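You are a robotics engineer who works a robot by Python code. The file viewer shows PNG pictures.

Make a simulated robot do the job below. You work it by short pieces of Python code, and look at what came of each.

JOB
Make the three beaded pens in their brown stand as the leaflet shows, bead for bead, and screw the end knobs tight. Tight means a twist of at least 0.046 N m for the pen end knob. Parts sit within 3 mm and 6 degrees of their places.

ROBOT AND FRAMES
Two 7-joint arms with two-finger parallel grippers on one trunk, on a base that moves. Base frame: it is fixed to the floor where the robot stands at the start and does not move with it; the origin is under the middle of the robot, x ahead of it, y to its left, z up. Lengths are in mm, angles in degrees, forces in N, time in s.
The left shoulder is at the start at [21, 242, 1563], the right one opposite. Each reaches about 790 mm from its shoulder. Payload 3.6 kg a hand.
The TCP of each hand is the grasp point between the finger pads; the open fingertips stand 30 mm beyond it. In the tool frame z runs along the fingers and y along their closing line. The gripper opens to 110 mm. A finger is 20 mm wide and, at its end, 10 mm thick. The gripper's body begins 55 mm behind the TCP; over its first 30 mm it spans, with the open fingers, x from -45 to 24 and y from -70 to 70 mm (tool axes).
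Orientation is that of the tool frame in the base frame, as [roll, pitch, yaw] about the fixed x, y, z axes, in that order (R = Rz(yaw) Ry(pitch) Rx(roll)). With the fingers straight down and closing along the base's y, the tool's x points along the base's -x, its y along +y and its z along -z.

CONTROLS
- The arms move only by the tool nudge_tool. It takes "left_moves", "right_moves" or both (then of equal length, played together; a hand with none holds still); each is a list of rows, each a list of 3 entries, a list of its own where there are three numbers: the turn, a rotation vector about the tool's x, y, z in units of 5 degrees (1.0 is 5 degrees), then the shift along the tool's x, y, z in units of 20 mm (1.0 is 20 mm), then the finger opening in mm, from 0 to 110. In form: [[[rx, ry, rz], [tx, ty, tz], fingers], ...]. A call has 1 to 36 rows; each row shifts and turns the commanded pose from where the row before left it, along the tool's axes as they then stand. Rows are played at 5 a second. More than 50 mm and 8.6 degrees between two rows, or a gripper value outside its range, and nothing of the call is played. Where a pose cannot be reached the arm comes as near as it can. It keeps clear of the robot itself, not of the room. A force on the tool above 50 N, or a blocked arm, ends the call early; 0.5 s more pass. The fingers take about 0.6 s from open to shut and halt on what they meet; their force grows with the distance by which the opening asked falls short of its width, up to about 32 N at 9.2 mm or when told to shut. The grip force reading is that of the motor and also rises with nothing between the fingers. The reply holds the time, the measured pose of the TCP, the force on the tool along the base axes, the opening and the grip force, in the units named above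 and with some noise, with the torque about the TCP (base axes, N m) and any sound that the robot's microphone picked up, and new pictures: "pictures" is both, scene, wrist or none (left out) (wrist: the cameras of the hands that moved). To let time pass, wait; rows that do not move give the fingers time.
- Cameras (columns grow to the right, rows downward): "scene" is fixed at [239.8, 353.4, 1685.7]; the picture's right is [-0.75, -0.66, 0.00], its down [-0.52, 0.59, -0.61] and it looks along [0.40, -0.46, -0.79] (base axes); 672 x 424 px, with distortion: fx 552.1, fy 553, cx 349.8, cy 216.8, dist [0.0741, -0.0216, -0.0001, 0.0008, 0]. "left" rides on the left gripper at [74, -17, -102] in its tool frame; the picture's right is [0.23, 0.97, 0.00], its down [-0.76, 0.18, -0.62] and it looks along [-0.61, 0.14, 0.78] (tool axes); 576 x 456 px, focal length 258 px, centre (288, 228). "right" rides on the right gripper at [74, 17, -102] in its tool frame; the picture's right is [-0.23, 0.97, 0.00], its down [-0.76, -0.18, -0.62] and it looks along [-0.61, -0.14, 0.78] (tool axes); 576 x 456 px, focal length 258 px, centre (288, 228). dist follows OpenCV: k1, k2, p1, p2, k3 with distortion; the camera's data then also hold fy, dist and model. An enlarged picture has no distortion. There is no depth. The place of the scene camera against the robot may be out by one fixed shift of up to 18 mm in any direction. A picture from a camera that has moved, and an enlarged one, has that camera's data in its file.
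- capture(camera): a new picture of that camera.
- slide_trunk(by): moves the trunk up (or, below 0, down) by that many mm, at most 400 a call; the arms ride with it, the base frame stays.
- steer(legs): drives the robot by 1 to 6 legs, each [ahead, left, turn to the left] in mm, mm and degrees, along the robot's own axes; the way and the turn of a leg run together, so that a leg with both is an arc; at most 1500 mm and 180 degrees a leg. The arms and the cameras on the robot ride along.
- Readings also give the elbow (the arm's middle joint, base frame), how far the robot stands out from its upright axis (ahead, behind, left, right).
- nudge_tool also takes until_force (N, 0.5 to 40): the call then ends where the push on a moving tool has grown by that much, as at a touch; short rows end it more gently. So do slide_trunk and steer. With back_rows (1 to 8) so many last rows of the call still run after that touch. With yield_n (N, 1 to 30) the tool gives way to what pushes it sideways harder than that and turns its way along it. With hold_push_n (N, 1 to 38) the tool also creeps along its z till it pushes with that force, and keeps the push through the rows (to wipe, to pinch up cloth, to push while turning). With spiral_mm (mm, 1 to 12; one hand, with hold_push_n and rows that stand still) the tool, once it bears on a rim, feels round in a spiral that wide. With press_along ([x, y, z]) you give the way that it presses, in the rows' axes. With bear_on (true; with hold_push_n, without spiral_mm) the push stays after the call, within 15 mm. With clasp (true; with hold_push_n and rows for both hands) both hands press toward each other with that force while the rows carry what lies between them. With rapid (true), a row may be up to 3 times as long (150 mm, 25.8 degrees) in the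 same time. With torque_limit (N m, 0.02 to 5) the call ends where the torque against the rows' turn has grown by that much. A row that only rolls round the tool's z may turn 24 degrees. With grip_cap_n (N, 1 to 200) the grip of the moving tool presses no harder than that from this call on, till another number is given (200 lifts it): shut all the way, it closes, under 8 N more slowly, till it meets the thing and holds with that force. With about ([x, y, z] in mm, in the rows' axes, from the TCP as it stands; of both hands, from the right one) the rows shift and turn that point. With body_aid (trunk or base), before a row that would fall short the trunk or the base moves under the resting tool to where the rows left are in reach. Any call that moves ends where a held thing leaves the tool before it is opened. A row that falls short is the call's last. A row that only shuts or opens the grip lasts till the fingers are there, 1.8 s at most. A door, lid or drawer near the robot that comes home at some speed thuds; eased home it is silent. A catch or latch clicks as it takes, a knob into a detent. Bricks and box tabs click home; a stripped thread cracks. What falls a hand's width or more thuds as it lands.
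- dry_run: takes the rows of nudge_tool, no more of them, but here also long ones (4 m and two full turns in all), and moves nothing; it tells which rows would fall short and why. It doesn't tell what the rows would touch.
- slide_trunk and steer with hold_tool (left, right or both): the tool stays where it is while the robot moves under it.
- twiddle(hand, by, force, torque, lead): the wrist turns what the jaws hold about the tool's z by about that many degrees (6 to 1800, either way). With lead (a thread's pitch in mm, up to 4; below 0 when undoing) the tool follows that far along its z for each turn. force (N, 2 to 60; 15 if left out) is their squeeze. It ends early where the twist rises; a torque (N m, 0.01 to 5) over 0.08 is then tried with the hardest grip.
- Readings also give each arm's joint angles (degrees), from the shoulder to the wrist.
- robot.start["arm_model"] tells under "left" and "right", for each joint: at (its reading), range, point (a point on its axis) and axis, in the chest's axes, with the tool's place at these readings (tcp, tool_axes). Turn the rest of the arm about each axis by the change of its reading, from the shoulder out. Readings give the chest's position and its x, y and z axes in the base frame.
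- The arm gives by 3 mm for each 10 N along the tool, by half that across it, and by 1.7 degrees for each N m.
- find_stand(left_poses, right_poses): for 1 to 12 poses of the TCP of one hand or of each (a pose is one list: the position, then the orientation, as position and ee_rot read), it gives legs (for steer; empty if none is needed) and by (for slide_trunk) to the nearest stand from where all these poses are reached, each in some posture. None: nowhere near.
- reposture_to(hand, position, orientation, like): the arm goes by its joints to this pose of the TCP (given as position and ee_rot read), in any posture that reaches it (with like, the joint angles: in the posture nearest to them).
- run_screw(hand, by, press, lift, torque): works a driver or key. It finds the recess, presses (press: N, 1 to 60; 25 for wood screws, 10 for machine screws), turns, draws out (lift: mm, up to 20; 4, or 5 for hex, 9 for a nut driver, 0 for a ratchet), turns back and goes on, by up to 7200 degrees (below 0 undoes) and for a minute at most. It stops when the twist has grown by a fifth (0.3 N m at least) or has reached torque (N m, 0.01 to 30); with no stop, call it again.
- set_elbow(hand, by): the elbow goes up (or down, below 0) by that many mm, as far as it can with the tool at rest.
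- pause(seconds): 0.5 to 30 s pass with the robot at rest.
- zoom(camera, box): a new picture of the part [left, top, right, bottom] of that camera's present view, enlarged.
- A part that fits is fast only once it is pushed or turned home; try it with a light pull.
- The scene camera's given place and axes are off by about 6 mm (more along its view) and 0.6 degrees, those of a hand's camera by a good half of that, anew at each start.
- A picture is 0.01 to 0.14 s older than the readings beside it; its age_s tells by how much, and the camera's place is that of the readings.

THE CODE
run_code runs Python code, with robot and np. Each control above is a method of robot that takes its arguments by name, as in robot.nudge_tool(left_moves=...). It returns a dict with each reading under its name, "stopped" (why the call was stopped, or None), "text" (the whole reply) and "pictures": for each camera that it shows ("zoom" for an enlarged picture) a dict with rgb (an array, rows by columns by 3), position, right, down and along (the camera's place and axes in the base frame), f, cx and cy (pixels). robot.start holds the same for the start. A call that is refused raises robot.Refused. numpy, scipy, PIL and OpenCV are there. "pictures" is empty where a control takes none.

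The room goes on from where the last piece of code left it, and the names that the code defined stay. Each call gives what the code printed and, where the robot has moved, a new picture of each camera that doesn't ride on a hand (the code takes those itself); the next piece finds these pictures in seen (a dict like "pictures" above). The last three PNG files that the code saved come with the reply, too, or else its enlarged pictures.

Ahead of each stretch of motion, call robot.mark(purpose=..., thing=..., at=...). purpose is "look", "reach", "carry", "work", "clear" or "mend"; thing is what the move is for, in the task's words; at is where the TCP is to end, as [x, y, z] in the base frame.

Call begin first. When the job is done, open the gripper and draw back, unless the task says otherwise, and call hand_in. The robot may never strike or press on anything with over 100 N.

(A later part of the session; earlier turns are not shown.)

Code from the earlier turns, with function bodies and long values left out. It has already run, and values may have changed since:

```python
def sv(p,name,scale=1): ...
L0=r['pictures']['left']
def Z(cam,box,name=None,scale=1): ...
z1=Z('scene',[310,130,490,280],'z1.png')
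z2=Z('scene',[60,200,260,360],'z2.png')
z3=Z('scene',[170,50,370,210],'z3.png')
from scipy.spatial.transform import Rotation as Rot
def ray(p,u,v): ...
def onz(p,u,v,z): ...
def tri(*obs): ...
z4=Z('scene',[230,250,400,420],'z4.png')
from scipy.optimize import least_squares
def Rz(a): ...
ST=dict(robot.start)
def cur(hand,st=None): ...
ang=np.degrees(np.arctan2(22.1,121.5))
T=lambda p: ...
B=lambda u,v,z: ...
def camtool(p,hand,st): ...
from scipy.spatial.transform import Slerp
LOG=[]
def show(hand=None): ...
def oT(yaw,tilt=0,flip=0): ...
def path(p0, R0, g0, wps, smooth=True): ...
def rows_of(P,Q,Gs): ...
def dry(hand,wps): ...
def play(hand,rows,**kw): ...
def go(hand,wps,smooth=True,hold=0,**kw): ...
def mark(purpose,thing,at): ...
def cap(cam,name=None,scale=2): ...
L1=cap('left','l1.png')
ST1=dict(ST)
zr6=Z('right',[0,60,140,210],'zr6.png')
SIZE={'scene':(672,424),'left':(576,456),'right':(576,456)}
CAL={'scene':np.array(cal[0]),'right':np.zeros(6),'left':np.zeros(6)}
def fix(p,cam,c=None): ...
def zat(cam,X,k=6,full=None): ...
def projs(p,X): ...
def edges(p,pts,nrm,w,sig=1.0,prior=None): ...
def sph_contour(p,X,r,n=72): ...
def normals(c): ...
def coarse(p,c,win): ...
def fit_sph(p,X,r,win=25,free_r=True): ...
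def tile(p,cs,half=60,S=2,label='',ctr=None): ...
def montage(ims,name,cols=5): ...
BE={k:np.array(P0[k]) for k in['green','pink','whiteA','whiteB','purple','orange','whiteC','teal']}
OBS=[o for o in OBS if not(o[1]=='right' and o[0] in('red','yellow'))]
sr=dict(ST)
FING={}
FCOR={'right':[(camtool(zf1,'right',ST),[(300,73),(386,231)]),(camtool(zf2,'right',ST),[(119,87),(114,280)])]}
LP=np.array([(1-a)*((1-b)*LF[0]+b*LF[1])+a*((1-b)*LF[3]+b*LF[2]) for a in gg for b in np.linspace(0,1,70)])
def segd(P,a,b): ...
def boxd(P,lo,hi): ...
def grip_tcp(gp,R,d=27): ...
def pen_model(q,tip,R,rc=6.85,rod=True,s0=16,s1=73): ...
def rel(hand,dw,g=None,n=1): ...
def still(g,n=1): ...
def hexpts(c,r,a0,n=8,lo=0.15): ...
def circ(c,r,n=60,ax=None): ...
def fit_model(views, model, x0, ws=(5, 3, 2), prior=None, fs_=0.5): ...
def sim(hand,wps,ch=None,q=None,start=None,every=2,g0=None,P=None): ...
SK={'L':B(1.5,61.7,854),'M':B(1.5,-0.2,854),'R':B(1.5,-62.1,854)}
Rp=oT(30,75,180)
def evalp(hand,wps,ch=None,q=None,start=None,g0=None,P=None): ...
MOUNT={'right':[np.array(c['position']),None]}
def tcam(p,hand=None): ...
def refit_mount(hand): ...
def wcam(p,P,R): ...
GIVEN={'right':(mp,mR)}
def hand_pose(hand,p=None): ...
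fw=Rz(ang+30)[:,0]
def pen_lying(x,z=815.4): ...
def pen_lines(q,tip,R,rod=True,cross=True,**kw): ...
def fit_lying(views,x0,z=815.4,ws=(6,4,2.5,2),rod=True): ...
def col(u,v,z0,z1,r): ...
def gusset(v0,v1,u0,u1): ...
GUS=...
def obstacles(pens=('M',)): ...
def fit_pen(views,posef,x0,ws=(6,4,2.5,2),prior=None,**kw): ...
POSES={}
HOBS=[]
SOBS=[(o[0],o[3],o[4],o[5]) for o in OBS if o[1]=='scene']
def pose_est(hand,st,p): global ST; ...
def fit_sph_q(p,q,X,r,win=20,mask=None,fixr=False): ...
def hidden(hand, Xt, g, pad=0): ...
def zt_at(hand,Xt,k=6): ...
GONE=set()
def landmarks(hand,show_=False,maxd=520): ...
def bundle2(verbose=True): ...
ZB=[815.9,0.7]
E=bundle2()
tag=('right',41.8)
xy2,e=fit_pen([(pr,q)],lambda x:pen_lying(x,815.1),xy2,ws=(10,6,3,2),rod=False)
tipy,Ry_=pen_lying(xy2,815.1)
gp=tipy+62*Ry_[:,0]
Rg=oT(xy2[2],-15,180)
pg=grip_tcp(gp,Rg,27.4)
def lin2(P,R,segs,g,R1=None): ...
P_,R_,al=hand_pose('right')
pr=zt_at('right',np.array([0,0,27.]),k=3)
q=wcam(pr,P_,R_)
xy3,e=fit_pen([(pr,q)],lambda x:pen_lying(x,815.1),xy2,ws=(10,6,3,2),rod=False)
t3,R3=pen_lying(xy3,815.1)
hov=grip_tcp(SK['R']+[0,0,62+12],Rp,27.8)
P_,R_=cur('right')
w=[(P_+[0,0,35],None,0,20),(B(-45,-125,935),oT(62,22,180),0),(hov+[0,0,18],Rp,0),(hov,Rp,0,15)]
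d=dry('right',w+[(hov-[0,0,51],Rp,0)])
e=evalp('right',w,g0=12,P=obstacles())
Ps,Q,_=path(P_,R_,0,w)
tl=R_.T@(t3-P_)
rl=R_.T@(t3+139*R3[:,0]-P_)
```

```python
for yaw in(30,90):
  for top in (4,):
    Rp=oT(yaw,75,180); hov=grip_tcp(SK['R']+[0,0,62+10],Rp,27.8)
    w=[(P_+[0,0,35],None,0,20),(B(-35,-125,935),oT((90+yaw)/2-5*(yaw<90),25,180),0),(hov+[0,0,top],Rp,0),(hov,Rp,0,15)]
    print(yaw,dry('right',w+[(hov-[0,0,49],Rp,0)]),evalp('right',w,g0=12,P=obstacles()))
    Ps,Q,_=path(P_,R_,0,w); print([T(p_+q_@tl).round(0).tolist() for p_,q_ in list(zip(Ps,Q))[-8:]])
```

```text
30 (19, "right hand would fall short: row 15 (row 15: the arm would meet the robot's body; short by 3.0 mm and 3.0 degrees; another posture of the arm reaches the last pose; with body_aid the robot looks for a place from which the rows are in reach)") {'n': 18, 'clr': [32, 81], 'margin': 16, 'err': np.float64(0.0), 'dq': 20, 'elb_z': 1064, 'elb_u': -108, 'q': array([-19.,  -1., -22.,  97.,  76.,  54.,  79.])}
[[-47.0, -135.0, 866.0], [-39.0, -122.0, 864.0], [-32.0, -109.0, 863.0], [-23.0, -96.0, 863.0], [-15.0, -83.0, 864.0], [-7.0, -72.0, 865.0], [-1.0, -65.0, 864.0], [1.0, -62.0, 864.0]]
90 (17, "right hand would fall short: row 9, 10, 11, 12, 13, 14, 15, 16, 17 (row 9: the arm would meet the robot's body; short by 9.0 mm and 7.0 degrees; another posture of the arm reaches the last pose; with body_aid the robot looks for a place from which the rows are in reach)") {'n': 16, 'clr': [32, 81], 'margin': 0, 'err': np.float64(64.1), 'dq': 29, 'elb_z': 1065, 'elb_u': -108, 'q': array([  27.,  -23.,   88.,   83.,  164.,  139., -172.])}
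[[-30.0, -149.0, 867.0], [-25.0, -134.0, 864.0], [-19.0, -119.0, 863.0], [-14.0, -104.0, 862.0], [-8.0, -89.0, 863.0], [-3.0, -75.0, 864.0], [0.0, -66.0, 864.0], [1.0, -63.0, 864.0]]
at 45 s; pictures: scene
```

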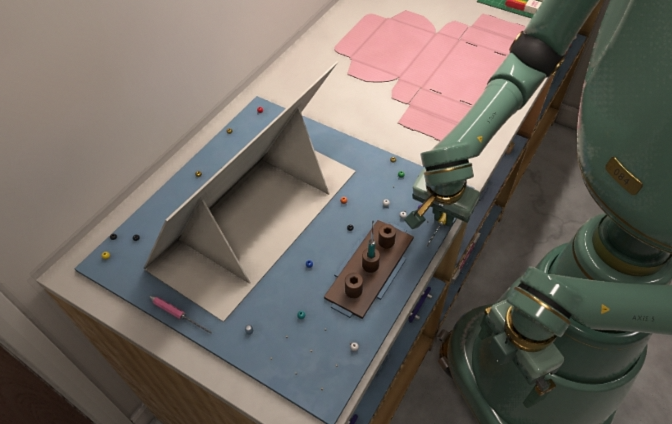

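```python
Rp=oT(30,75,180); hov=grip_tcp(SK['R']+[0,0,62+11],Rp,27.8)
for via,yw,tl_ in[(B(-35,-115,935),40,25),(B(-30,-105,935),30,30),(B(-25,-100,938),25,30),(B(-25,-95,935),35,35)]:
    w=[(P_+[0,0,35],None,0,20),(via,oT(yw,tl_,180),0),(hov+[0,0,6],Rp,0),(hov,Rp,0,15)]
    print(yw,dry('right',w+[(hov-[0,0,49],Rp,0)]),evalp('right',w,g0=12,P=obstacles()))
    Ps,Q,_=path(P_,R_,0,w); print([T(p_+q_@tl).round(0).tolist() for p_,q_ in list(zip(Ps,Q))[-8:]], min(np.linalg.norm(T(p_+q_@rl)[:2]-[1.5,0]) for p_,q_ in zip(Ps,Q)))
```

```text
40 (20, 'every row is in reach') {'n': 19, 'clr': [32, 81], 'margin': 20, 'err': np.float64(0.0), 'dq': 15, 'elb_z': 1063, 'elb_u': -108, 'q': array([-18.,   2., -25.,  97.,  78.,  59.,  77.])}
[[-54.0, -126.0, 867.0], [-45.0, -115.0, 865.0], [-35.0, -103.0, 864.0], [-25.0, -91.0, 864.0], [-15.0, -80.0, 866.0], [-6.0, -70.0, 867.0], [-1.0, -64.0, 866.0], [1.0, -62.0, 865.0]] 62.2156343550792
30 (21, 'every row is in reach') {'n': 19, 'clr': [32, 81], 'margin': 20, 'err': np.float64(0.0), 'dq': 13, 'elb_z': 1063, 'elb_u': -108, 'q': array([-16.,   5., -29.,  97.,  79.,  63.,  76.])}
[[-55.0, -121.0, 866.0], [-46.0, -110.0, 865.0], [-36.0, -100.0, 864.0], [-26.0, -89.0, 864.0], [-16.0, -79.0, 866.0], [-6.0, -70.0, 867.0], [-1.0, -64.0, 866.0], [1.0, -62.0, 865.0]] 62.2156343550792
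25 (21, 'every row is in reach') {'n': 20, 'clr': [32, 81], 'margin': 20, 'err': np.float64(0.0), 'dq': 12, 'elb_z': 1063, 'elb_u': -107, 'q': array([-15.,   7., -31.,  97.,  80.,  66.,  76.])}
[[-50.0, -112.0, 868.0], [-42.0, -103.0, 867.0], [-32.0, -94.0, 866.0], [-23.0, -85.0, 865.0], [-14.0, -77.0, 866.0], [-6.0, -69.0, 867.0], [-1.0, -64.0, 866.0], [1.0, -62.0, 865.0]] 62.2156343550792
35 (20, 'every row is in reach') {'n': 19, 'clr': [32, 81], 'margin': 20, 'err': np.float64(0.0), 'dq': 14, 'elb_z': 1063, 'elb_u': -108, 'q': array([-17.,   3., -26.,  97.,  78.,  60.,  77.])}
[[-47.0, -115.0, 863.0], [-40.0, -103.0, 864.0], [-31.0, -94.0, 863.0], [-22.0, -85.0, 864.0], [-13.0, -76.0, 866.0], [-5.0, -68.0, 867.0], [-1.0, -64.0, 866.0], [1.0, -62.0, 865.0]] 57.77555900993785
at 45 s; pictures: scene
```

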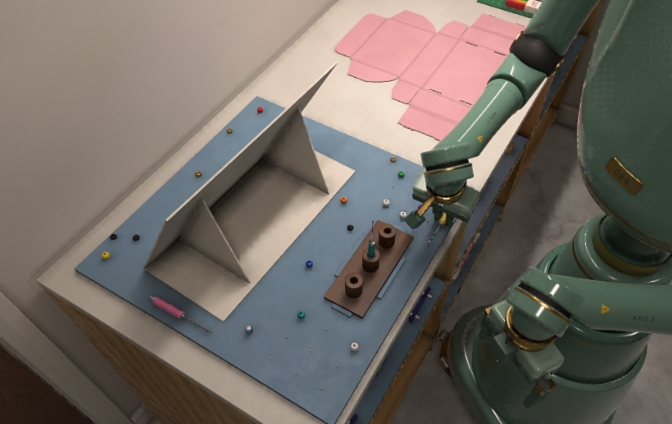

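```python
w=[(P_+[0,0,35],None,0,20),(B(-30,-105,938),oT(32,30,180),0),(hov+[0,0,7],Rp,0),(hov,Rp,0,15)]
d=dry('right',w+[(hov-[0,0,49],Rp,0)]); print(d); assert 'every row' in d[1]
mark('carry','yellow pen',hov-[0,0,49])
r=go('right',w,hold=2); show('right')
def look_pen(hand,sock,d=27.8):
    P_,R_,al=hand_pose(hand); print([T(x) for x in al])
    Rpen0=np.stack([np.array([0,0,1.]),R_[:,1],np.cross([0,0,1.],R_[:,1])],1); tip0=P_+d*R_[:,2]-[0,0,62]
    ps=zat('scene',SK[sock]+[0,0,40],k=6); qs=fix(ps,'scene')
    print('expected tip - socket',T(tip0)-T(SK[sock]))
    pr=zt_at(hand,R_.T@(SK[sock]-P_),k=6); q=wcam(pr,P_,R_)
    tile(ps,[projs(qs,np.vstack([l for _,l in pen_model(qs,tip0,Rpen0)])),projs(qs,[tip0,tip0+[0,0,78.5]]),projs(qs,np.vstack(hexpts(SK[sock],8.72,0)))],210,2,ctr=(336,212)).save('s.png')
    tile(pr,[projs(q,np.vstack([l for _,l in pen_model(q,tip0,Rpen0)])),projs(q,circ(SK[sock],15.5,90)),projs(q,np.vstack(hexpts(SK[sock],8.72,0)))],228,2,ctr=(288,228)).save('r.png')
    return P_,R_,tip0,ps,pr
P_,R_,tip0,ps,pr=look_pen('right','R'); print(landmarks('right'))
```

```text
(20, 'every row is in reach')
right T [-21.45 -75.48 934.2 ] z [0.834, 0.49, -0.254] x [0.22, 0.126, 0.967] gap 12.7 gf 17.5 F [-0.6, -0.1, -0.5] M [-0.03, 0.02, 0.01] 
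   q [-19.4, -0.8, -21.6, 96.8, 75.9, 53.3, 79.3] elbow T [-235.21 -438.18 1073.4 ]
   stopped: None | clock 49.0
[array([-21.45, -75.48, 934.2 ]), array([-20.49, -76.25, 932.6 ]), array([-22.08, -75.73, 934.43])]
expected tip - socket [ 0.39 -0.07 10.59]
4
at 49 s; pictures: scene, s.png, r.png
```

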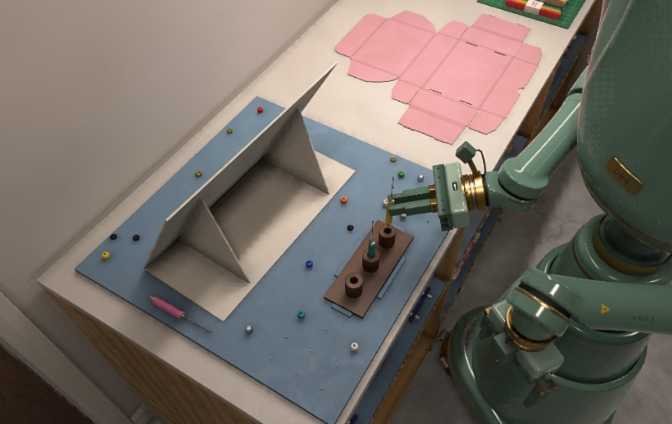

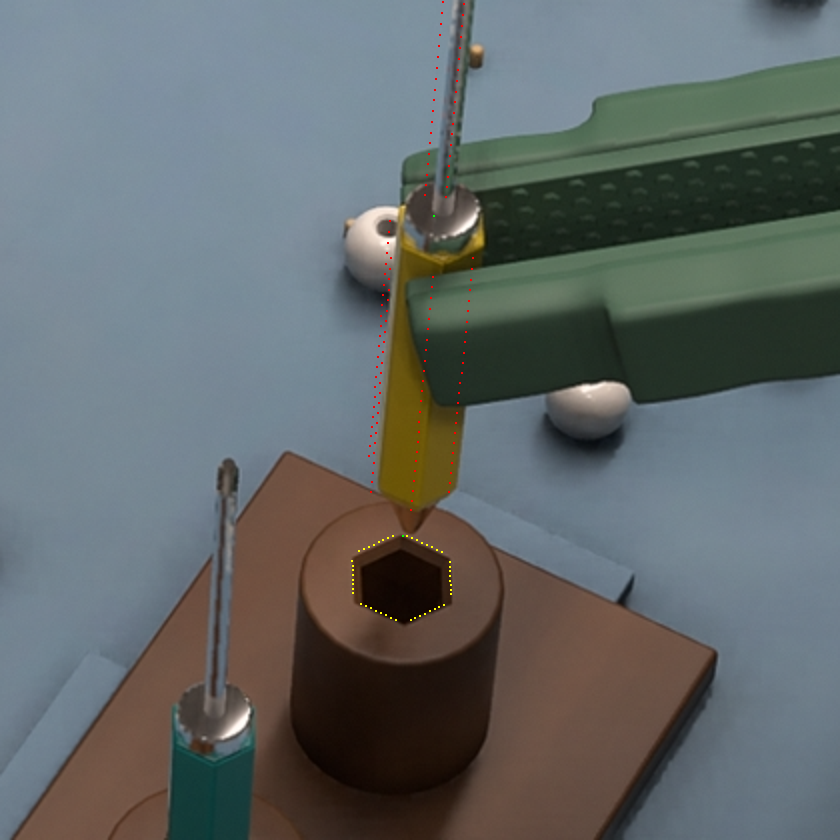

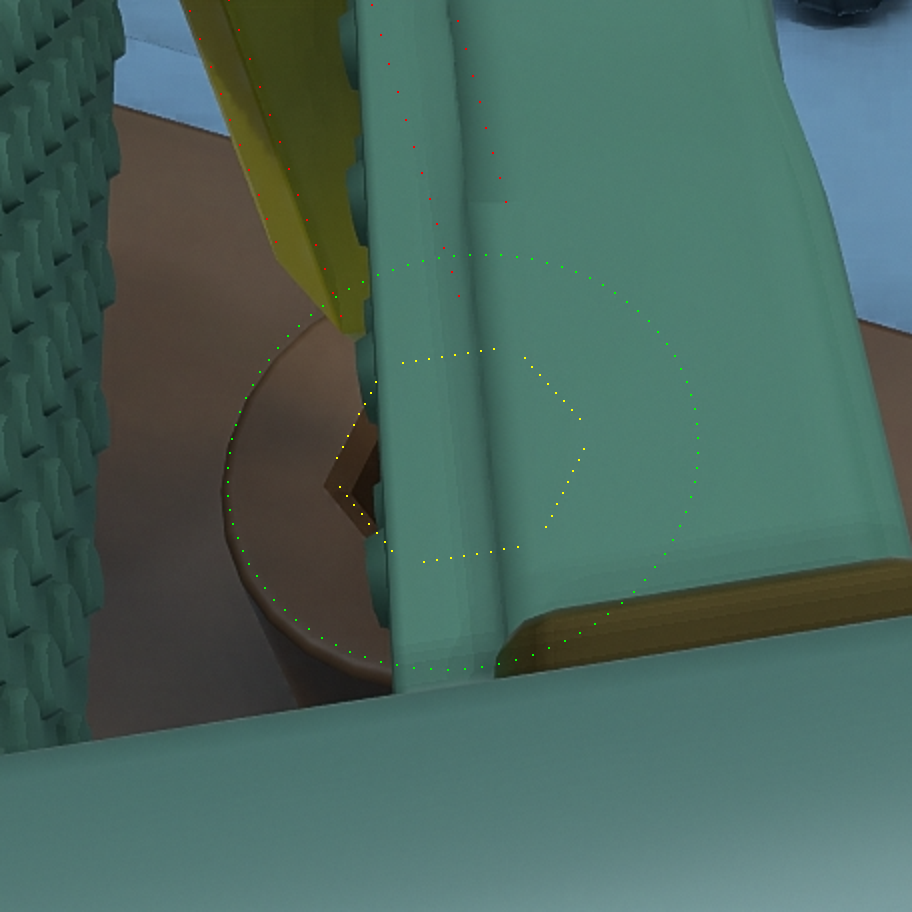

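```python
d=0.9*fw-0.7*R_[:,1]
rows=rel('right',d+[0,0,-10],n=2)+rel('right',[0,0,-35],n=7)+rel('right',[0,0,-10],n=5)
r=play('right',rows,until_force=6); show('right')
print('depth',P_[2]-hand_pose('right')[0][2])
ps=zat('scene',SK['R']+[0,30,40],k=5); sv(ps,'s.png',1.5)
E=bundle2()
```

```text
STOP stopped in row 14 (right hand): the force on the tool changed by as much as was asked; the commanded pose now lies on the row's line, as far along as the tool got
right T [-21.8 -74.6 884.9] z [0.834, 0.489, -0.254] x [0.22, 0.127, 0.967] gap 12.7 gf 17.3 F [1.2, -0.3, 1.2] M [0.04, -0.11, -0.03] 
   q [-14.8, 0.6, -23.9, 83.5, 69.2, 56.7, 91.1] elbow T [-216.38 -420.16 1070.3 ]
   stopped: stopped in row 14 (right hand): the force on the tool changed by as much as was asked; the commanded pose now lies on the row's line, as far along as the tool got | clock 52.3
depth 49.21735335913422
scene [-4.12  9.43  4.36  0.48  0.5  -0.27] rms 0.45 bead z 815.28 +- 0.51
right [ 72.12  16.75 -99.7 ] change [ 0.42  0.11 -0.04 -0.03 -0.04  0.07] sd [0.4  0.21 0.49 0.06 0.05 0.08]
left [  78.03  -18.17 -104.11] change [ 0.14  1.55  0.96 -0.07 -0.13  0.04] sd [1.56 1.26 1.33 0.23 0.15 0.11]
   ('left', '0') [-0.27  0.05 -0.08  0.04  0.04 -0.06]
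   ('left', 'A') [ 0.07  0.15  0.15  0.03 -0.06  0.04]
   ('right', '0') [ 0.28  0.08 -0.13  0.01 -0.02 -0.04]
   ('right', '1') [ 0.    0.04 -0.19 -0.01 -0.02 -0.01]
   ('right', 'A') [ 0.12 -0.   -0.09 -0.01 -0.04 -0.02]
   ('right', 41.8) [-0.13 -0.04  0.55  0.   -0.02  0.05]
   ('right', 49.0) [-0.07 -0.37  0.15 -0.04  0.    0.06]
at 52 s; pictures: scene, s.png
```

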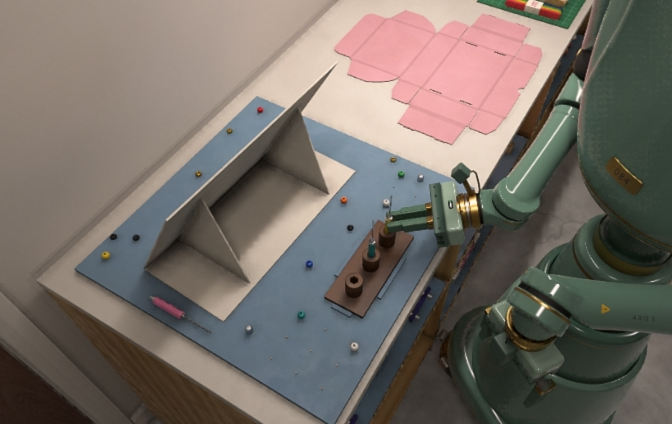

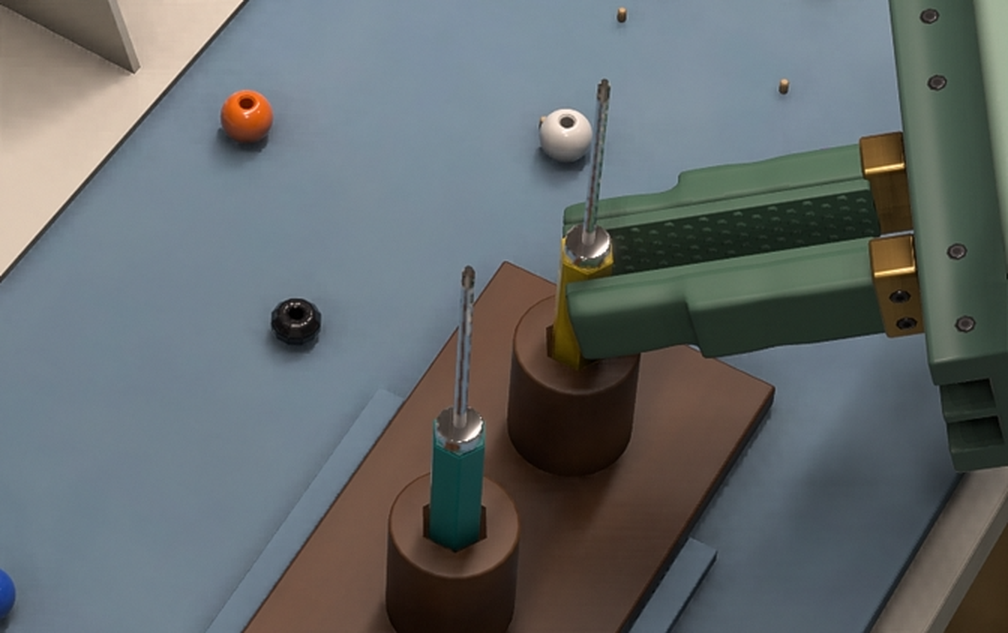

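```python
Z1=fix(z1,'scene');Z4=fix(z4,'scene');Z3=fix(z3,'scene');Z2=fix(z2,'scene')
ZM=808.7
for n,q,u,v,z in[('p1',Z1,318.5,159.5,ZM+2),('p2',Z1,379.5,186,ZM+2),('p3',Z1,442,214,ZM+2),('p4',Z1,414,257.5,ZM+2),('q1',Z4,362,199,ZM+2),('q2',Z4,326,252,ZM+2),('q4',Z4,264.5,216,ZM+2),('q6',Z4,389.5,288.5,ZM+2),('q5',Z4,226.5,270.5,ZM+2),('gusset foot',Z1,135,179,ZM+2),('gusset foot',Z3,491,379,ZM+2)]:
    print(n,T(onz(q,u,v,z)))
IT={'gold1':onz(Z1,317,83,ZM+3.5),'black1':onz(Z1,196,274,ZM+3.5),'knob1':onz(Z1,395,135,ZM+7),'knob2':onz(Z4,170.5,198,ZM+7),'gold2':onz(Z3,228,213,ZM+3.5),'gold3':onz(Z3,146,327,ZM+3.5),'black2':onz(Z2,212,96,ZM+3.5),'black3':onz(Z2,270,99,ZM+3.5),'knob3':B(384.2,-48,ZM+7)}
for k in IT: print(k,T(IT[k]),end='; ')
print('\ngusset top',T(tri((Z3,411,150),(fix(zr6,'right'),432,365))[0]))
def vert(xaz,tilt=0): return oT(xaz,tilt,180)
P_,R_=cur('right'); Rg=vert(65); pg=BE['green']+[0,0,25.5]; hov=pg+[0,0,4.5]
w=[(P_-22*R_[:,2],None,26,22),(B(-5,-165,905),oT(45,30,180),26),(hov+[0,0,28],Rg,26),(hov,Rg,26,14)]
OB=obstacles('MR')
print(T(pg),dry('right',w),evalp('right',w[1:],start=(w[0][0],R_),g0=26,P=OB))
```

```text
p1 [  55.52 -194.9   810.7 ]
p2 [   5.54 -195.18  810.7 ]
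p3 [ -44.66 -194.76  810.7 ]
p4 [ -44.3  -149.36  810.7 ]
q1 [  6.25 149.9  810.7 ]
q2 [  6.51 194.99 810.7 ]
q4 [ 56.85 194.47 810.7 ]
q6 [-43.52 195.12 810.7 ]
q5 [ 56.42 239.67 810.7 ]
gusset foot [ 162.11 -110.2   810.7 ]
gusset foot [ 161.34 -110.29  810.7 ]
gold1 [  91.8  -260.96  812.2 ]; black1 [ 79.67 -58.1  812.2 ]; knob1 [  16.06 -240.97  815.7 ]; knob2 [118.09 217.94 815.7 ]; gold2 [ 448.94 -150.53  812.2 ]; gold3 [425.07 -15.02 812.2 ]; black2 [459.88 191.42 812.2 ]; black3 [421.57 171.86 812.2 ]; knob3 [384.2 -48.  815.7]; 
gusset top [ 218.86 -111.75 1016.75]
[  56.4  -229.7   840.78] (16, 'every row is in reach') {'n': 15, 'clr': [12, 83], 'margin': 0, 'err': np.float64(0.0), 'dq': 29, 'elb_z': 1062, 'elb_u': -72, 'q': array([ -7.,  -0.,  20.,  99., 147., 110., -65.])}
at 52 s; pictures: scene
```

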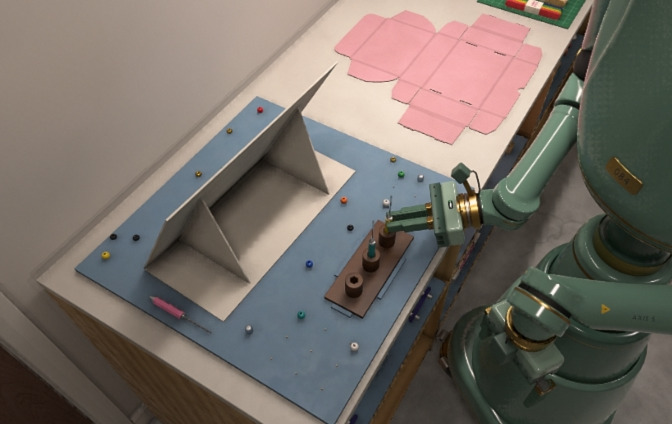

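```python
Rg=vert(75); best=None
for via,yw,tl_ in[(B(-12,-125,900),35,20),(B(-15,-130,905),40,12),(B(0,-140,900),35,15)]:
    w=[(P_-22*R_[:,2],None,26,22),(via,oT(yw,tl_,180),26),(hov+[0,0,28],Rg,26),(hov,Rg,26,14)]
    d=dry('right',w); e=evalp('right',w[1:],start=(w[0][0],R_),g0=26,P=OB); print(d,e)
    if 'every' in d[1] and e['clr'][0]>=10 and (best is None or e['margin']>best[0]): best=(e['margin'],w)
w=best[1]
mark('clear','yellow pen',w[0][0]); r=play('right',still(26,1))
mark('reach','green bead',pg); r=go('right',w,hold=2); show('right')
RB=7.05
def see_bead(hand,X,zc=None,r=RB,name='m.png',held=False):
    P,R,al=hand_pose(hand); Xt=R.T@(np.array(X)-P); p=zt_at(hand,Xt); q=wcam(p,P,R); g=ST[hand+'_finger_gap']
    x,c,ok=fit_sph_q(p,q,X,r,win=35); Xw=onz(q,x[0],x[1],X[2] if zc is None else zc)
    L0_=np.linalg.norm(X-q['position']); L1_=np.linalg.norm(Xw-q['position'])
    print('bead',T(Xw),'tool',R.T@(Xw-P),'r',round(x[2]*L1_/L0_,2),'ok',round(ok,2),'| z est',[round(a[2],1) for a in al])
    if name: tile(p,[c,projs(q,circ(Xw+[0,0,6.6],2.4,16))],110,2,ctr=x[:2]).save(name)
    return Xw,P,R,p
Xw,P_,R_,pb=see_bead('right',BE['green']); print(T(BE['green']),landmarks('right'))
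```

```text
(18, 'every row is in reach') {'n': 17, 'clr': [10, 67], 'margin': 7, 'err': np.float64(0.0), 'dq': 16, 'elb_z': 1062, 'elb_u': -125, 'q': array([ -7.,  -0.,  20.,  99., 147., 110., -75.])}
(18, 'every row is in reach') {'n': 17, 'clr': [12, 66], 'margin': 9, 'err': np.float64(0.0), 'dq': 16, 'elb_z': 1062, 'elb_u': -121, 'q': array([ -7.,  -0.,  20.,  99., 147., 110., -75.])}
(18, 'every row is in reach') {'n': 17, 'clr': [9, 69], 'margin': 9, 'err': np.float64(0.0), 'dq': 17, 'elb_z': 1062, 'elb_u': -122, 'q': array([ -7.,  -0.,  20.,  99., 147., 110., -75.])}
right T [  57.21 -229.75  845.4 ] z [0.002, 0.001, -1.0] x [0.257, 0.966, 0.002] gap 25.9 gf 0.1 F [0.2, -0.6, 0.3] M [0.0, 0.01, -0.01] 
   q [-10.0, 9.0, 11.2, 99.1, 156.3, 108.0, -63.5] elbow T [-147.76 -432.95 1067.7 ]
   stopped: None | clock 57.0
bead [  60.94 -228.04  815.28] tool [ 3.05  3.43 30.47] r 6.93 ok 0.69 | z est [np.float64(845.4), np.float64(846.3), np.float64(845.6)]
[  56.4  -229.7   815.28] 0
at 57 s; pictures: scene, m.png
```

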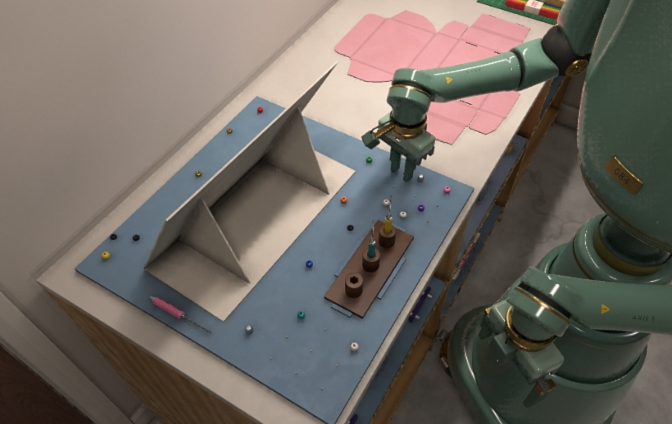

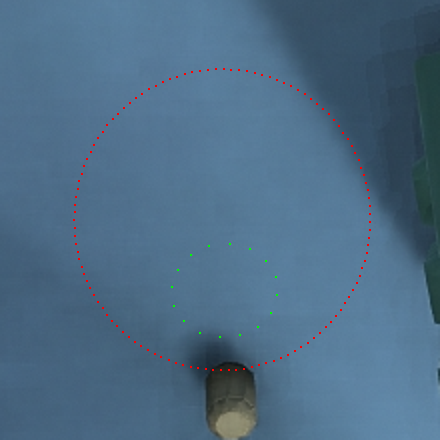

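```python
print(LOG[-1]['text']); print(LOG[-2]['text'][-300:])
pz=Z('scene',[335,135,447,205],'s.png',2)
cap('right','r.png')
```

```text
clock: 57.0
left_position: [273.0, -62.1, 865.8]
left_ee_rot: [180.0, 0.0, -114.1]
left_force: [0.6, 0.3, -0.4]
left_mean force: [0.11, -0.05, -0.05]
left_wrist_torque: [0.04, -0.04, -0.03]
left_finger_gap: 110.0
left_grip_force: 0.1
left_joint angles: [5.3, 0.3, -27.0, 91.0, 40.1, -115.1, 65.2]
left_elbow: [49.1, -245.1, 1062.4]
right_position: [660.8, -293.8, 845.4]
right_ee_rot: [179.9, -0.1, 85.4]
right_force: [0.2, -0.6, 0.3]
right_mean force: [0.01, -0.05, 0.13]
right_wrist_torque: [0.0, 0.01, -0.01]
right_finger_gap: 25.9
right_grip_force: 0.1
right_joint angles: [-10.0, 9.0, 11.2, 99.1, 156.3, 108.0, -63.5]
right_elbow: [495.5, -530.4, 1067.7]
right joints allow a turn about the tool's z of: [50.0, -110.0]
trunk travel left (down, up): [-489.0, 274.0]
robot x, y, heading: [221.7, -407.6, 65.9]
stands out: [391.0, 280.0, 303.0, 410.0]
chest position: [231.8, -396.6, 1377.6]
chest axes: [[0.4075, 0.9126, -0.0315], [-0.9131, 0.4077, 0.0], [0.0129, 0.0288, 0.9995]]
 turn about the tool's z of: [80.0, -30.0]
trunk travel left (down, up): [-489.0, 274.0]
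robot x, y, heading: [221.7, -407.5, 65.9]
stands out: [403.0, 280.0, 303.0, 302.0]
chest position: [232.0, -396.3, 1374.5]
chest axes: [[0.4075, 0.9127, -0.0317], [-0.9131, 0.4077, 0.0], [0.013, 0.029, 0.9995]]
at 57 s; pictures: s.png, r.png
```

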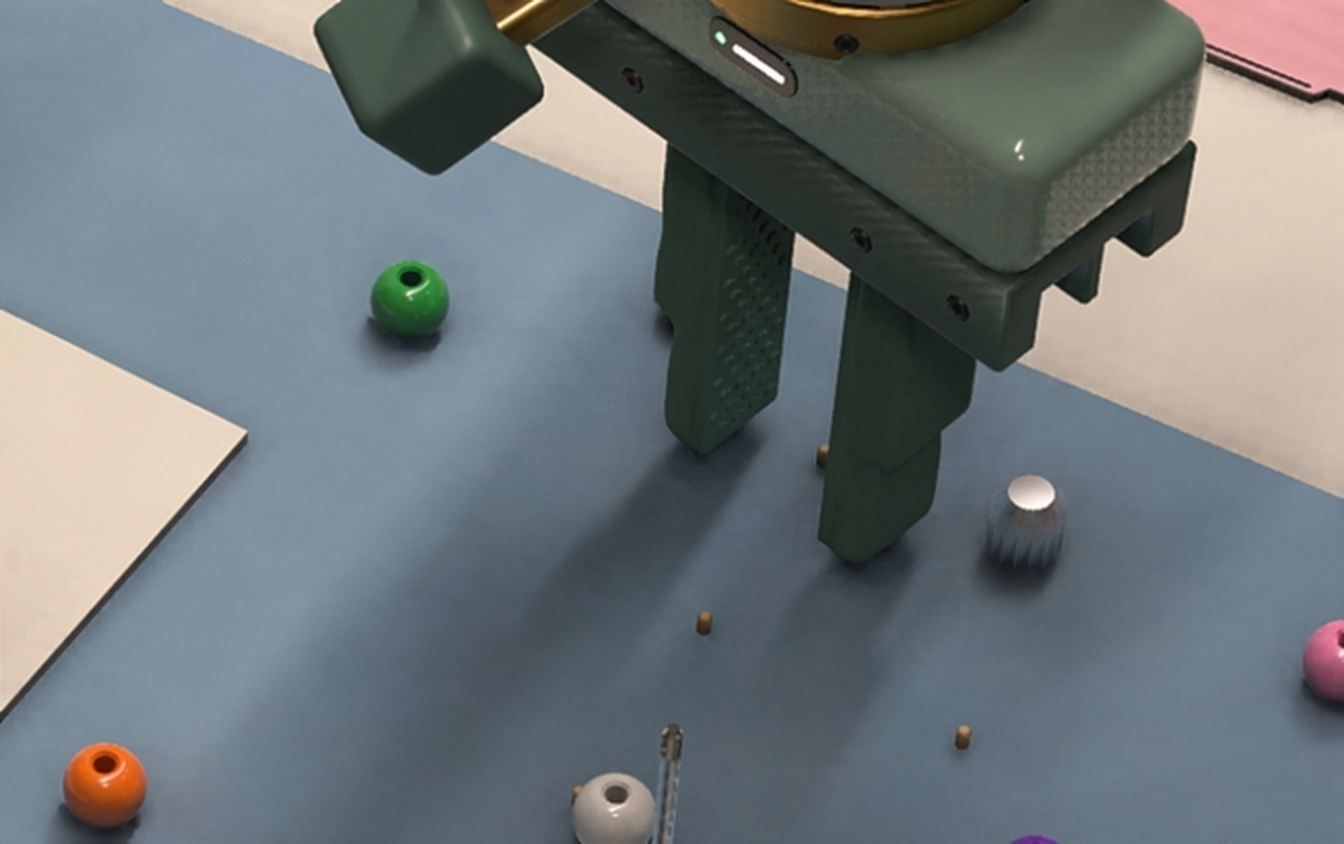

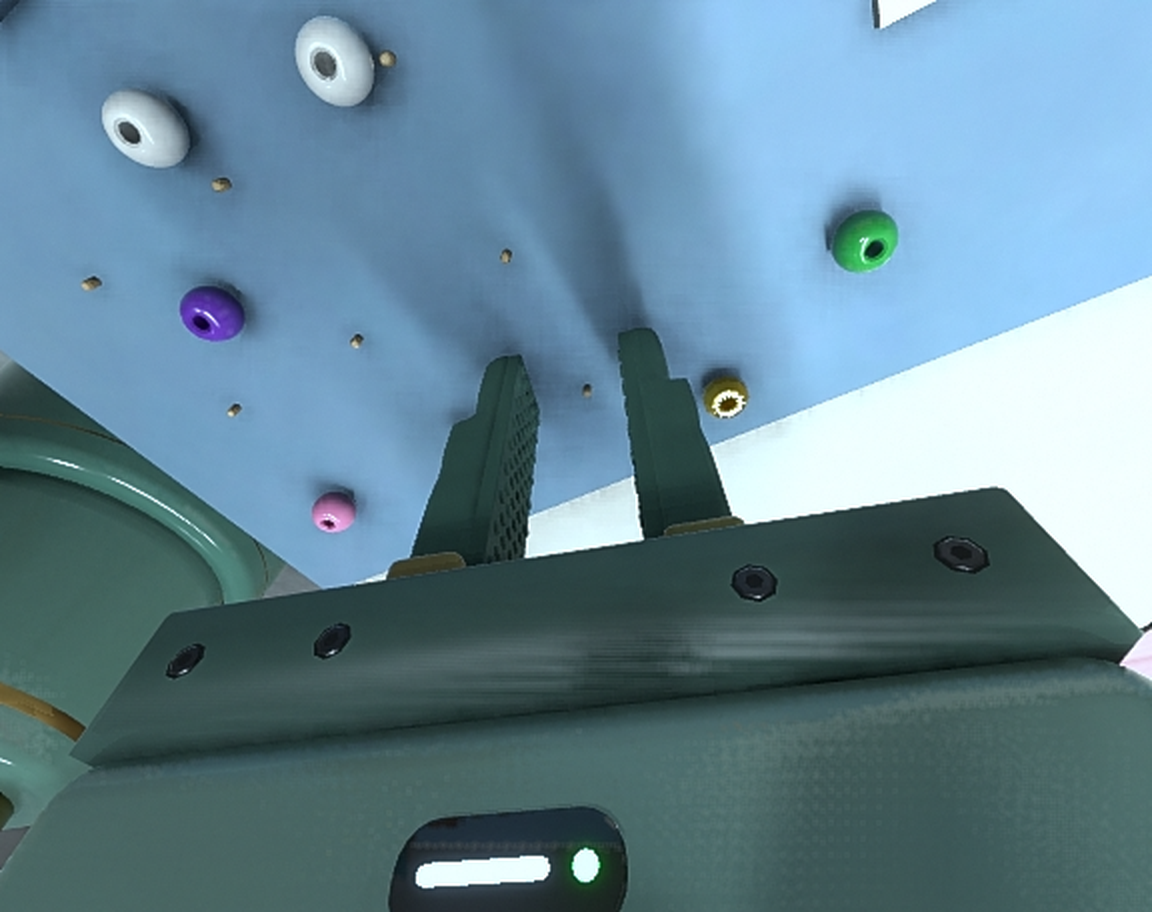

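```python
GONE.add('green'); print('landmarks',landmarks('right'))
P_,R_,_=hand_pose('right'); full=cap('right'); Xg=onz(wcam(dict(full,cam='right'),P_,R_),865/2,241/2,815.3)
Xg,P_,R_,pb=see_bead('right',Xg)
ps=zat('scene',Xg); x,c,e=fit_sph(ps,Xg,6.85,win=15); print('scene',T(onz(fix(ps,'scene'),x[0],x[1],815.3)))
Rg=vert(60); pg=Xg+[0,0,25.5]; hov=pg+[0,0,4.5]
def approach(hand,hov,Rg,g,up=26):
    return [(hov+[0,0,up],Rg,g),(hov+[0,0,up-6],Rg,g,5),(hov,Rg,g,9)]
w=[(P_+[0,0,24],None,26,20)]+approach('right',hov,Rg,26)
d=dry('right',w); print(d,evalp('right',w,P=OB)); assert 'every' in d[1]
mark('mend','green bead',pg); r=go('right',w,hold=2); show('right')
Xw,P_,R_,pb=see_bead('right',Xg,name='m2.png'); print(landmarks('right'))
```

```text
landmarks 0
bead [ 135.3  -231.27  815.3 ] tool [19.08 76.12 30.64] r 7.15 ok 0.99 | z est [np.float64(845.4), np.float64(846.3), np.float64(845.6)]
scene [ 134.83 -231.66  815.3 ]
(9, 'every row is in reach') {'n': 9, 'clr': [7, 12], 'margin': 12, 'err': np.float64(0.0), 'dq': 6, 'elb_z': 1065, 'elb_u': -127, 'q': array([  7.,  -0.,  34.,  85., 142., 108., -73.])}
right T [ 134.96 -233.12  846.4 ] z [-0.002, -0.003, -1.0] x [0.499, 0.867, -0.003] gap 25.9 gf 0.1 F [0.1, 0.1, 0.1] M [0.01, 0.0, 0.0] 
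   q [4.7, 2.7, 29.7, 86.2, 145.4, 109.8, -69.7] elbow T [-125.05 -358.92 1066.1 ]
   stopped: None | clock 59.3
bead [ 135.6  -231.55  815.3 ] tool [ 1.98  0.3  30.63] r 7.14 ok 1.0 | z est [np.float64(846.4), np.float64(844.6), np.float64(847.1)]
1
at 59 s; pictures: scene, m.png, m2.png
```

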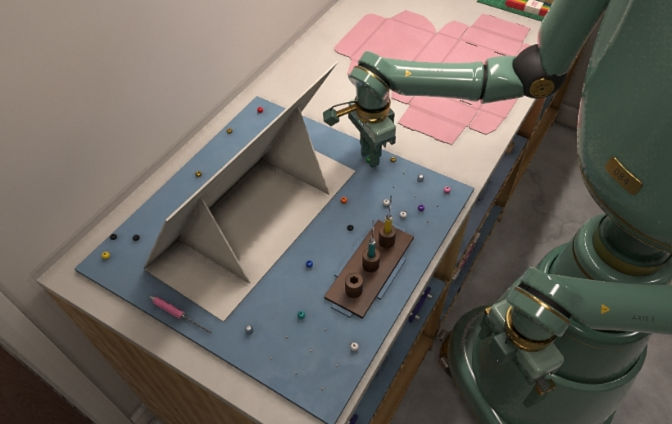

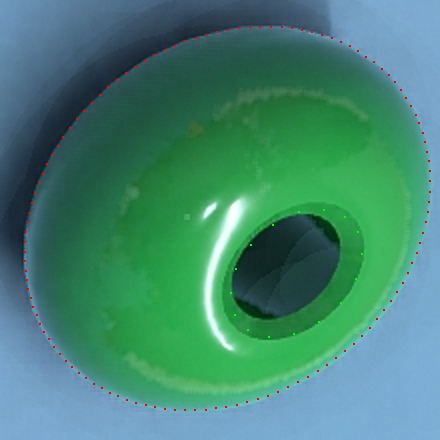

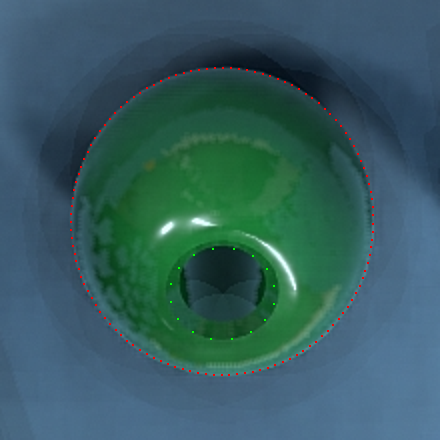

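```python
def trel(dt,g,n=1,rv=(0,0,0)): return [[[float(a)/5/n for a in rv],[float(a)/20/n for a in dt],float(g)] for _ in range(n)]
def sph_tool(hand,Xt,r=7.13,held=False,name=None,p=None,zt=None):
    p=p or zt_at(hand,np.array(Xt,float)); q=tcam(p); mask=None
    if held:
        c0=projs(q,Xt)[0]; dx=projs(q,np.array(Xt)+[0,0,-5.])[0]-c0; dx/=np.linalg.norm(dx)
        mask=lambda c: (np.abs(((c-c.mean(0))/np.linalg.norm(c-c.mean(0),axis=1)[:,None])@dx)>0.55)*1.0
    x,c,ok=fit_sph_q(p,q,Xt,r,win=25,mask=mask); o,d=ray(q,x[0],x[1]); L=np.linalg.norm(np.array(Xt)-o)
    Xr=o+d*L*r/x[2]; Xz=onz(q,x[0],x[1],Xt[2] if zt is None else zt)
    if name: tile(p,[c,projs(q,circ(Xz-[0,0,6.6],2.45,16))],110,2,ctr=x[:2]).save(name)
    return Xz,Xr,ok,p
Xt=R_.T@(Xw-P_); dt=Xt-[0,0,25.3]
r=play('right',trel(dt,22,2)+still(22,1)); 
print(sph_tool('right',[0,0,25.3])[:3],T(hand_pose('right')[0])); show('right')
```

```text
(array([ 0.02, -0.09, 25.3 ]), array([ 0.2 , -0.05, 24.99]), 0.95) [ 135.33 -231.75  840.67]
right T [ 135.6 -231.3  840.8] z [-0.002, -0.003, -1.0] x [0.499, 0.867, -0.003] gap 21.7 gf 0.0 F [0.0, 0.4, -0.5] M [-0.02, -0.01, 0.03] 
   q [5.3, 2.5, 30.1, 84.6, 145.7, 108.2, -69.3] elbow T [-123.71 -353.77 1066.7 ]
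   stopped: None | clock 60.1
at 60 s; pictures: scene, 311_zoom.png
```

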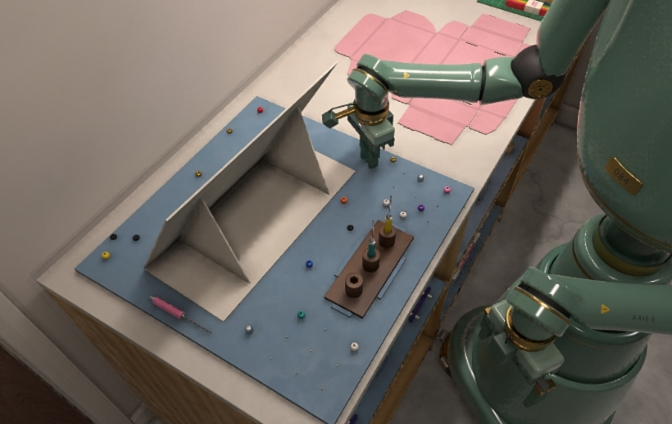

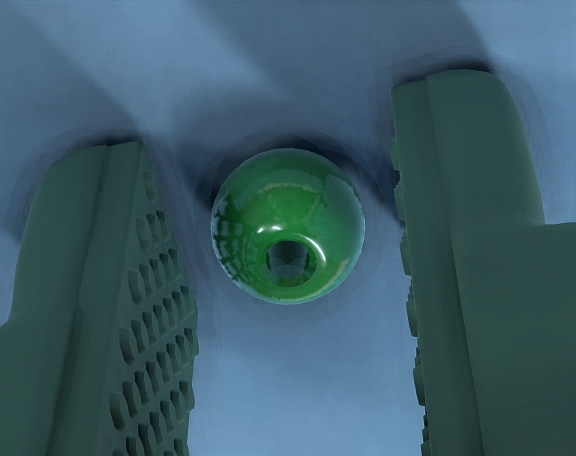

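```python
r=play('right',still(0,3),grip_cap_n=12); print(ST['right_finger_gap'],ST['right_grip_force'])
Xz,Xr,ok,pb=sph_tool('right',[0,0,25.2],held=True); print(Xz,Xr,ok); HELD=Xz
TIP={'R':B(1.5,-62.1,954.5),'M':B(1.5,-0.2,954.5),'L':B(1.5,61.7,954.5)}
RT=vert(45)
def run(hand,w,P=None,minclr=10,start=None,hold=2,g0=None,**kw):
    d=dry(hand,w); e=evalp(hand,w if start is None else w[1:],P=OB if P is None else P,start=start,g0=g0); print(d,e)
    assert 'every' in d[1] and min(e['clr'])>=minclr
    return go(hand,w,hold=hold,**kw)
P_,R_=cur('right'); hov=TIP['R']+[0,0,18]-RT@HELD
w=[(P_+[-4,0,18],None,0,15),(B(75,-215,935),None,0),(B(12,-95,1003),RT,0),(hov+[0,0,3],RT,0,20),(hov,RT,0,5)]
mark('carry','green bead',hov-[0,0,68]); r=run('right',w,minclr=7,g0=14); show('right')
def see_tip(hand,k,name='m.png',half=150,scene=False):
    P,R,al=hand_pose(hand); Xt=R.T@(TIP[k]-P); p=zt_at(hand,(Xt+HELD)/2); q=tcam(p)
    ims=[tile(p,[projs(q,[Xt]),sph_contour(q,HELD,7.13,24),projs(q,[Xt-R.T@[0,0,s] for s in(10,20,30)])],half,2,ctr=(288,228))]
    ps=None
    if scene:
        ps=zat('scene',TIP[k]); qs=fix(ps,'scene'); ims.append(tile(ps,[projs(qs,[TIP[k]]),sph_contour(qs,P+R@HELD,7,24)],75,4,ctr=(336,212)))
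    montage(ims,name,2); print('tip expected in tool',Xt,'px',projs(q,[Xt]),'z',[round(a[2],1) for a in al])
    return P,R,p,ps
P_,R_,pr,ps=see_tip('right','R',scene=True)
```

```text
13.3 9.9
[-0.63  0.01 25.2 ] [-0.1   0.13 24.3 ] 0.868421052631579
(12, 'every row is in reach') {'n': 12, 'clr': [4, 18], 'margin': 5, 'err': np.float64(0.0), 'dq': 14, 'elb_z': 1062, 'elb_u': -34, 'q': array([ 19.,  19., -23., 107., 144., 151., -22.])}
Traceback (most recent call last):
  File "code60", line 12, in <module>
    mark('carry','green bead',hov-[0,0,68]); r=run('right',w,minclr=7,g0=14); show('right')
                                               ~~~^^^^^^^^^^^^^^^^^^^^^^^^^^
  File "code60", line 8, in run
    assert 'every' in d[1] and min(e['clr'])>=minclr
           ^^^^^^^^^^^^^^^^^^^^^^^^^^^^^^^^^^^^^^^^^
AssertionError
at 62 s; pictures: scene, 315_zoom.png
```

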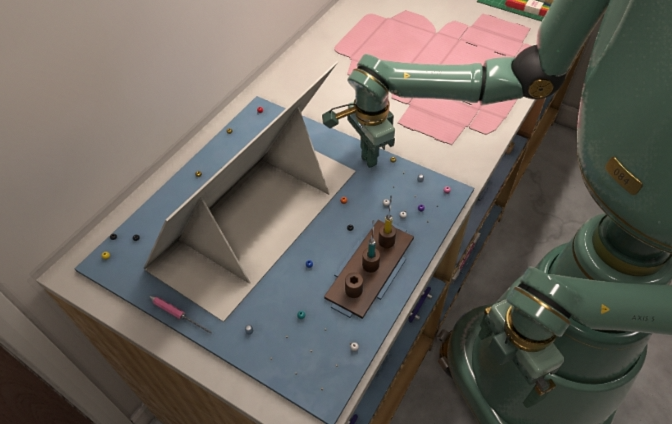

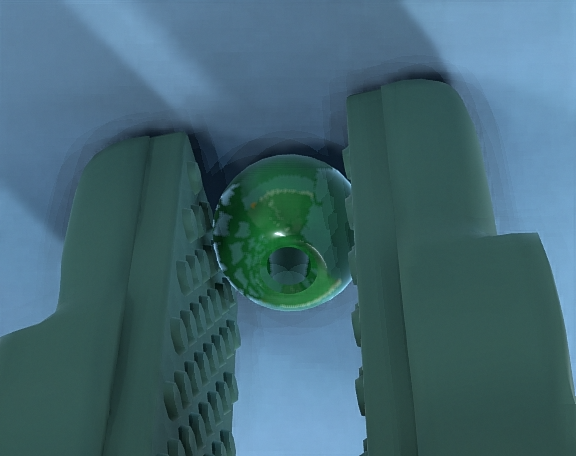

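```python
def hand_boxes(hand,g):
    w=g/2
    return [([-10,w,0],[10,w+11,30]),([-10,-w-11,0],[10,-w,30]),([-14,w,-55],[14,w+20,0]),([-14,-w-20,-55],[14,-w,0]),([-45,-max(53,w+16),-90],[24,max(53,w+16),-55]),([-47,-55,-125],[30,55,-85])]
def clear(hand,p,R,g,pts,P=None):
    P=LP if P is None else P; s=1 if hand=='right' else -1
    Pt=(P-T(p))@(Rz(-ang)@R)
    dh=min(min(boxd(Pt,lo,hi) for lo,hi in hand_boxes(hand,g)),np.linalg.norm(Pt-[80,19*s,-110],axis=1).min()-26,segd(Pt,np.array([80,19*s,-115.]),np.array([20,5*s,-135.]))-22)
    da=min(segd(P,pts[1],pts[3])-60,segd(P,pts[3],pts[4])-55,segd(P,pts[4],pts[5])-50,segd(P,pts[5],T(p-130*R[:,2]))-48)
    return round(dh),round(da)
P_,R_,al=hand_pose('right'); print([a[2].round(1) for a in al], 'bead z in tool by readings',P_[2]-815.3)
HELD=np.array([-0.3,0.05,24.7])
hov=TIP['R']+[0,0,18]-RT@HELD
w=[(P_+[-6,-2,18],None,0,15),(B(70,-215,925),vert(55),0),(B(14,-100,1002),RT,0),(hov+[0,0,3],RT,0,20),(hov,RT,0,5)]
r=run('right',w,minclr=8,g0=14); show('right')
def see_tip(hand,k,name='m.png',half=150,scene=False):
    P,R,al=hand_pose(hand); Xt=R.T@(TIP[k]-P); p=zt_at(hand,(Xt+HELD)/2); q=tcam(p)
    ims=[tile(p,[projs(q,[Xt]),sph_contour(q,HELD,7.13,24),projs(q,[Xt-R.T@[0,0,s] for s in(10,20,30)])],half,2,ctr=(288,228))]
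    ps=None
    if scene:
        ps=zat('scene',TIP[k]); qs=fix(ps,'scene'); ims.append(tile(ps,[projs(qs,[TIP[k]]),sph_contour(qs,P+R@HELD,7,24)],75,4,ctr=(336,212)))
    montage(ims,name,2); print('tip expected in tool',Xt,'px',projs(q,[Xt]),'z',[round(a[2],1) for a in al])
    return P,R,p,ps
P_,R_,pr,ps=see_tip('right','R',scene=True)
```

```text
[np.float64(840.6), np.float64(839.2), np.float64(842.7)] bead z in tool by readings 25.335654056771318
(12, 'every row is in reach') {'n': 12, 'clr': [3, 25], 'margin': 5, 'err': np.float64(0.0), 'dq': 14, 'elb_z': 1061, 'elb_u': -34, 'q': array([ 18.,  19., -23., 107., 144., 151., -22.])}
Traceback (most recent call last):
  File "code61", line 15, in <module>
    r=run('right',w,minclr=8,g0=14); show('right')
  File "code60", line 8, in run
    assert 'every' in d[1] and min(e['clr'])>=minclr
           ^^^^^^^^^^^^^^^^^^^^^^^^^^^^^^^^^^^^^^^^^
AssertionError
at 62 s; pictures: scene
```

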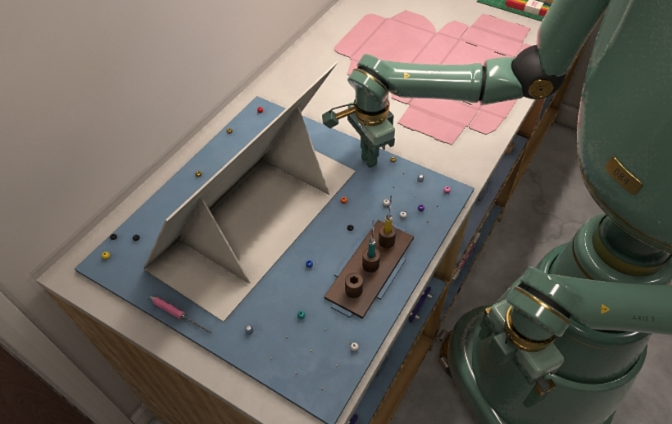

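```python
STACK={'R':894.,'M':894.}
def obstacles():
    o=[LP,GUS]+[col(*T(SK[k])[:2],814,854,15.5) for k in 'LMR']
    for k,zt in STACK.items(): o+=[col(*T(SK[k])[:2],854,zt,7),col(*T(SK[k])[:2],895,955,1.3)]
    return np.vstack(o)
GUS=np.array([(1-a)*np.array(f)+a*((1-b)*np.array(k)+b*np.array(t)) for f,k,t in[((161,-110,811),(340,-120,811),(219,-112,1017)),((176,140,811),(355,131,811),(235,138,1017))] for a in np.linspace(0,1,25) for b in np.linspace(0,1,25)])
OB=obstacles()
r=run('right',w,minclr=8,g0=14); show('right')
def see_tip(hand,k,name='m.png',half=150,scene=False):
    P,R,al=hand_pose(hand); Xt=R.T@(TIP[k]-P); p=zt_at(hand,(Xt+HELD)/2); q=tcam(p)
    ims=[tile(p,[projs(q,[Xt]),sph_contour(q,HELD,7.13,24),projs(q,[Xt-R.T@[0,0,s] for s in(10,20,30)])],half,2,ctr=(288,228))]
    ps=None
    if scene:
        ps=zat('scene',TIP[k]); qs=fix(ps,'scene'); ims.append(tile(ps,[projs(qs,[TIP[k]]),sph_contour(qs,P+R@HELD,7,24)],75,4,ctr=(336,212)))
    montage(ims,name,2); print('tip expected in tool',Xt,'px',projs(q,[Xt]),'z',[round(a[2],1) for a in al])
    return P,R,p,ps
P_,R_,pr,ps=see_tip('right','R',scene=True)
```

```text
(12, 'every row is in reach') {'n': 12, 'clr': [12, 25], 'margin': 5, 'err': np.float64(0.0), 'dq': 14, 'elb_z': 1061, 'elb_u': -34, 'q': array([ 18.,  19., -23., 107., 144., 151., -22.])}
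right T [  2.8  -61.19 996.1 ] z [0.001, 0.004, -1.0] x [0.71, 0.705, 0.003] gap 13.2 gf 9.8 F [-0.1, 0.1, -0.6] M [0.03, 0.02, -0.03] 
   q [15.0, 9.3, -13.8, 107.1, 122.8, 160.0, -41.9] elbow T [ -83.18 -320.39 1080.2 ]
   stopped: None | clock 64.9
tip expected in tool [-1.05 -0.93 42.42] px [[281.77 186.2 ]] z [np.float64(996.1), np.float64(997.3), np.float64(997.7)]
at 65 s; pictures: scene, m.png
```

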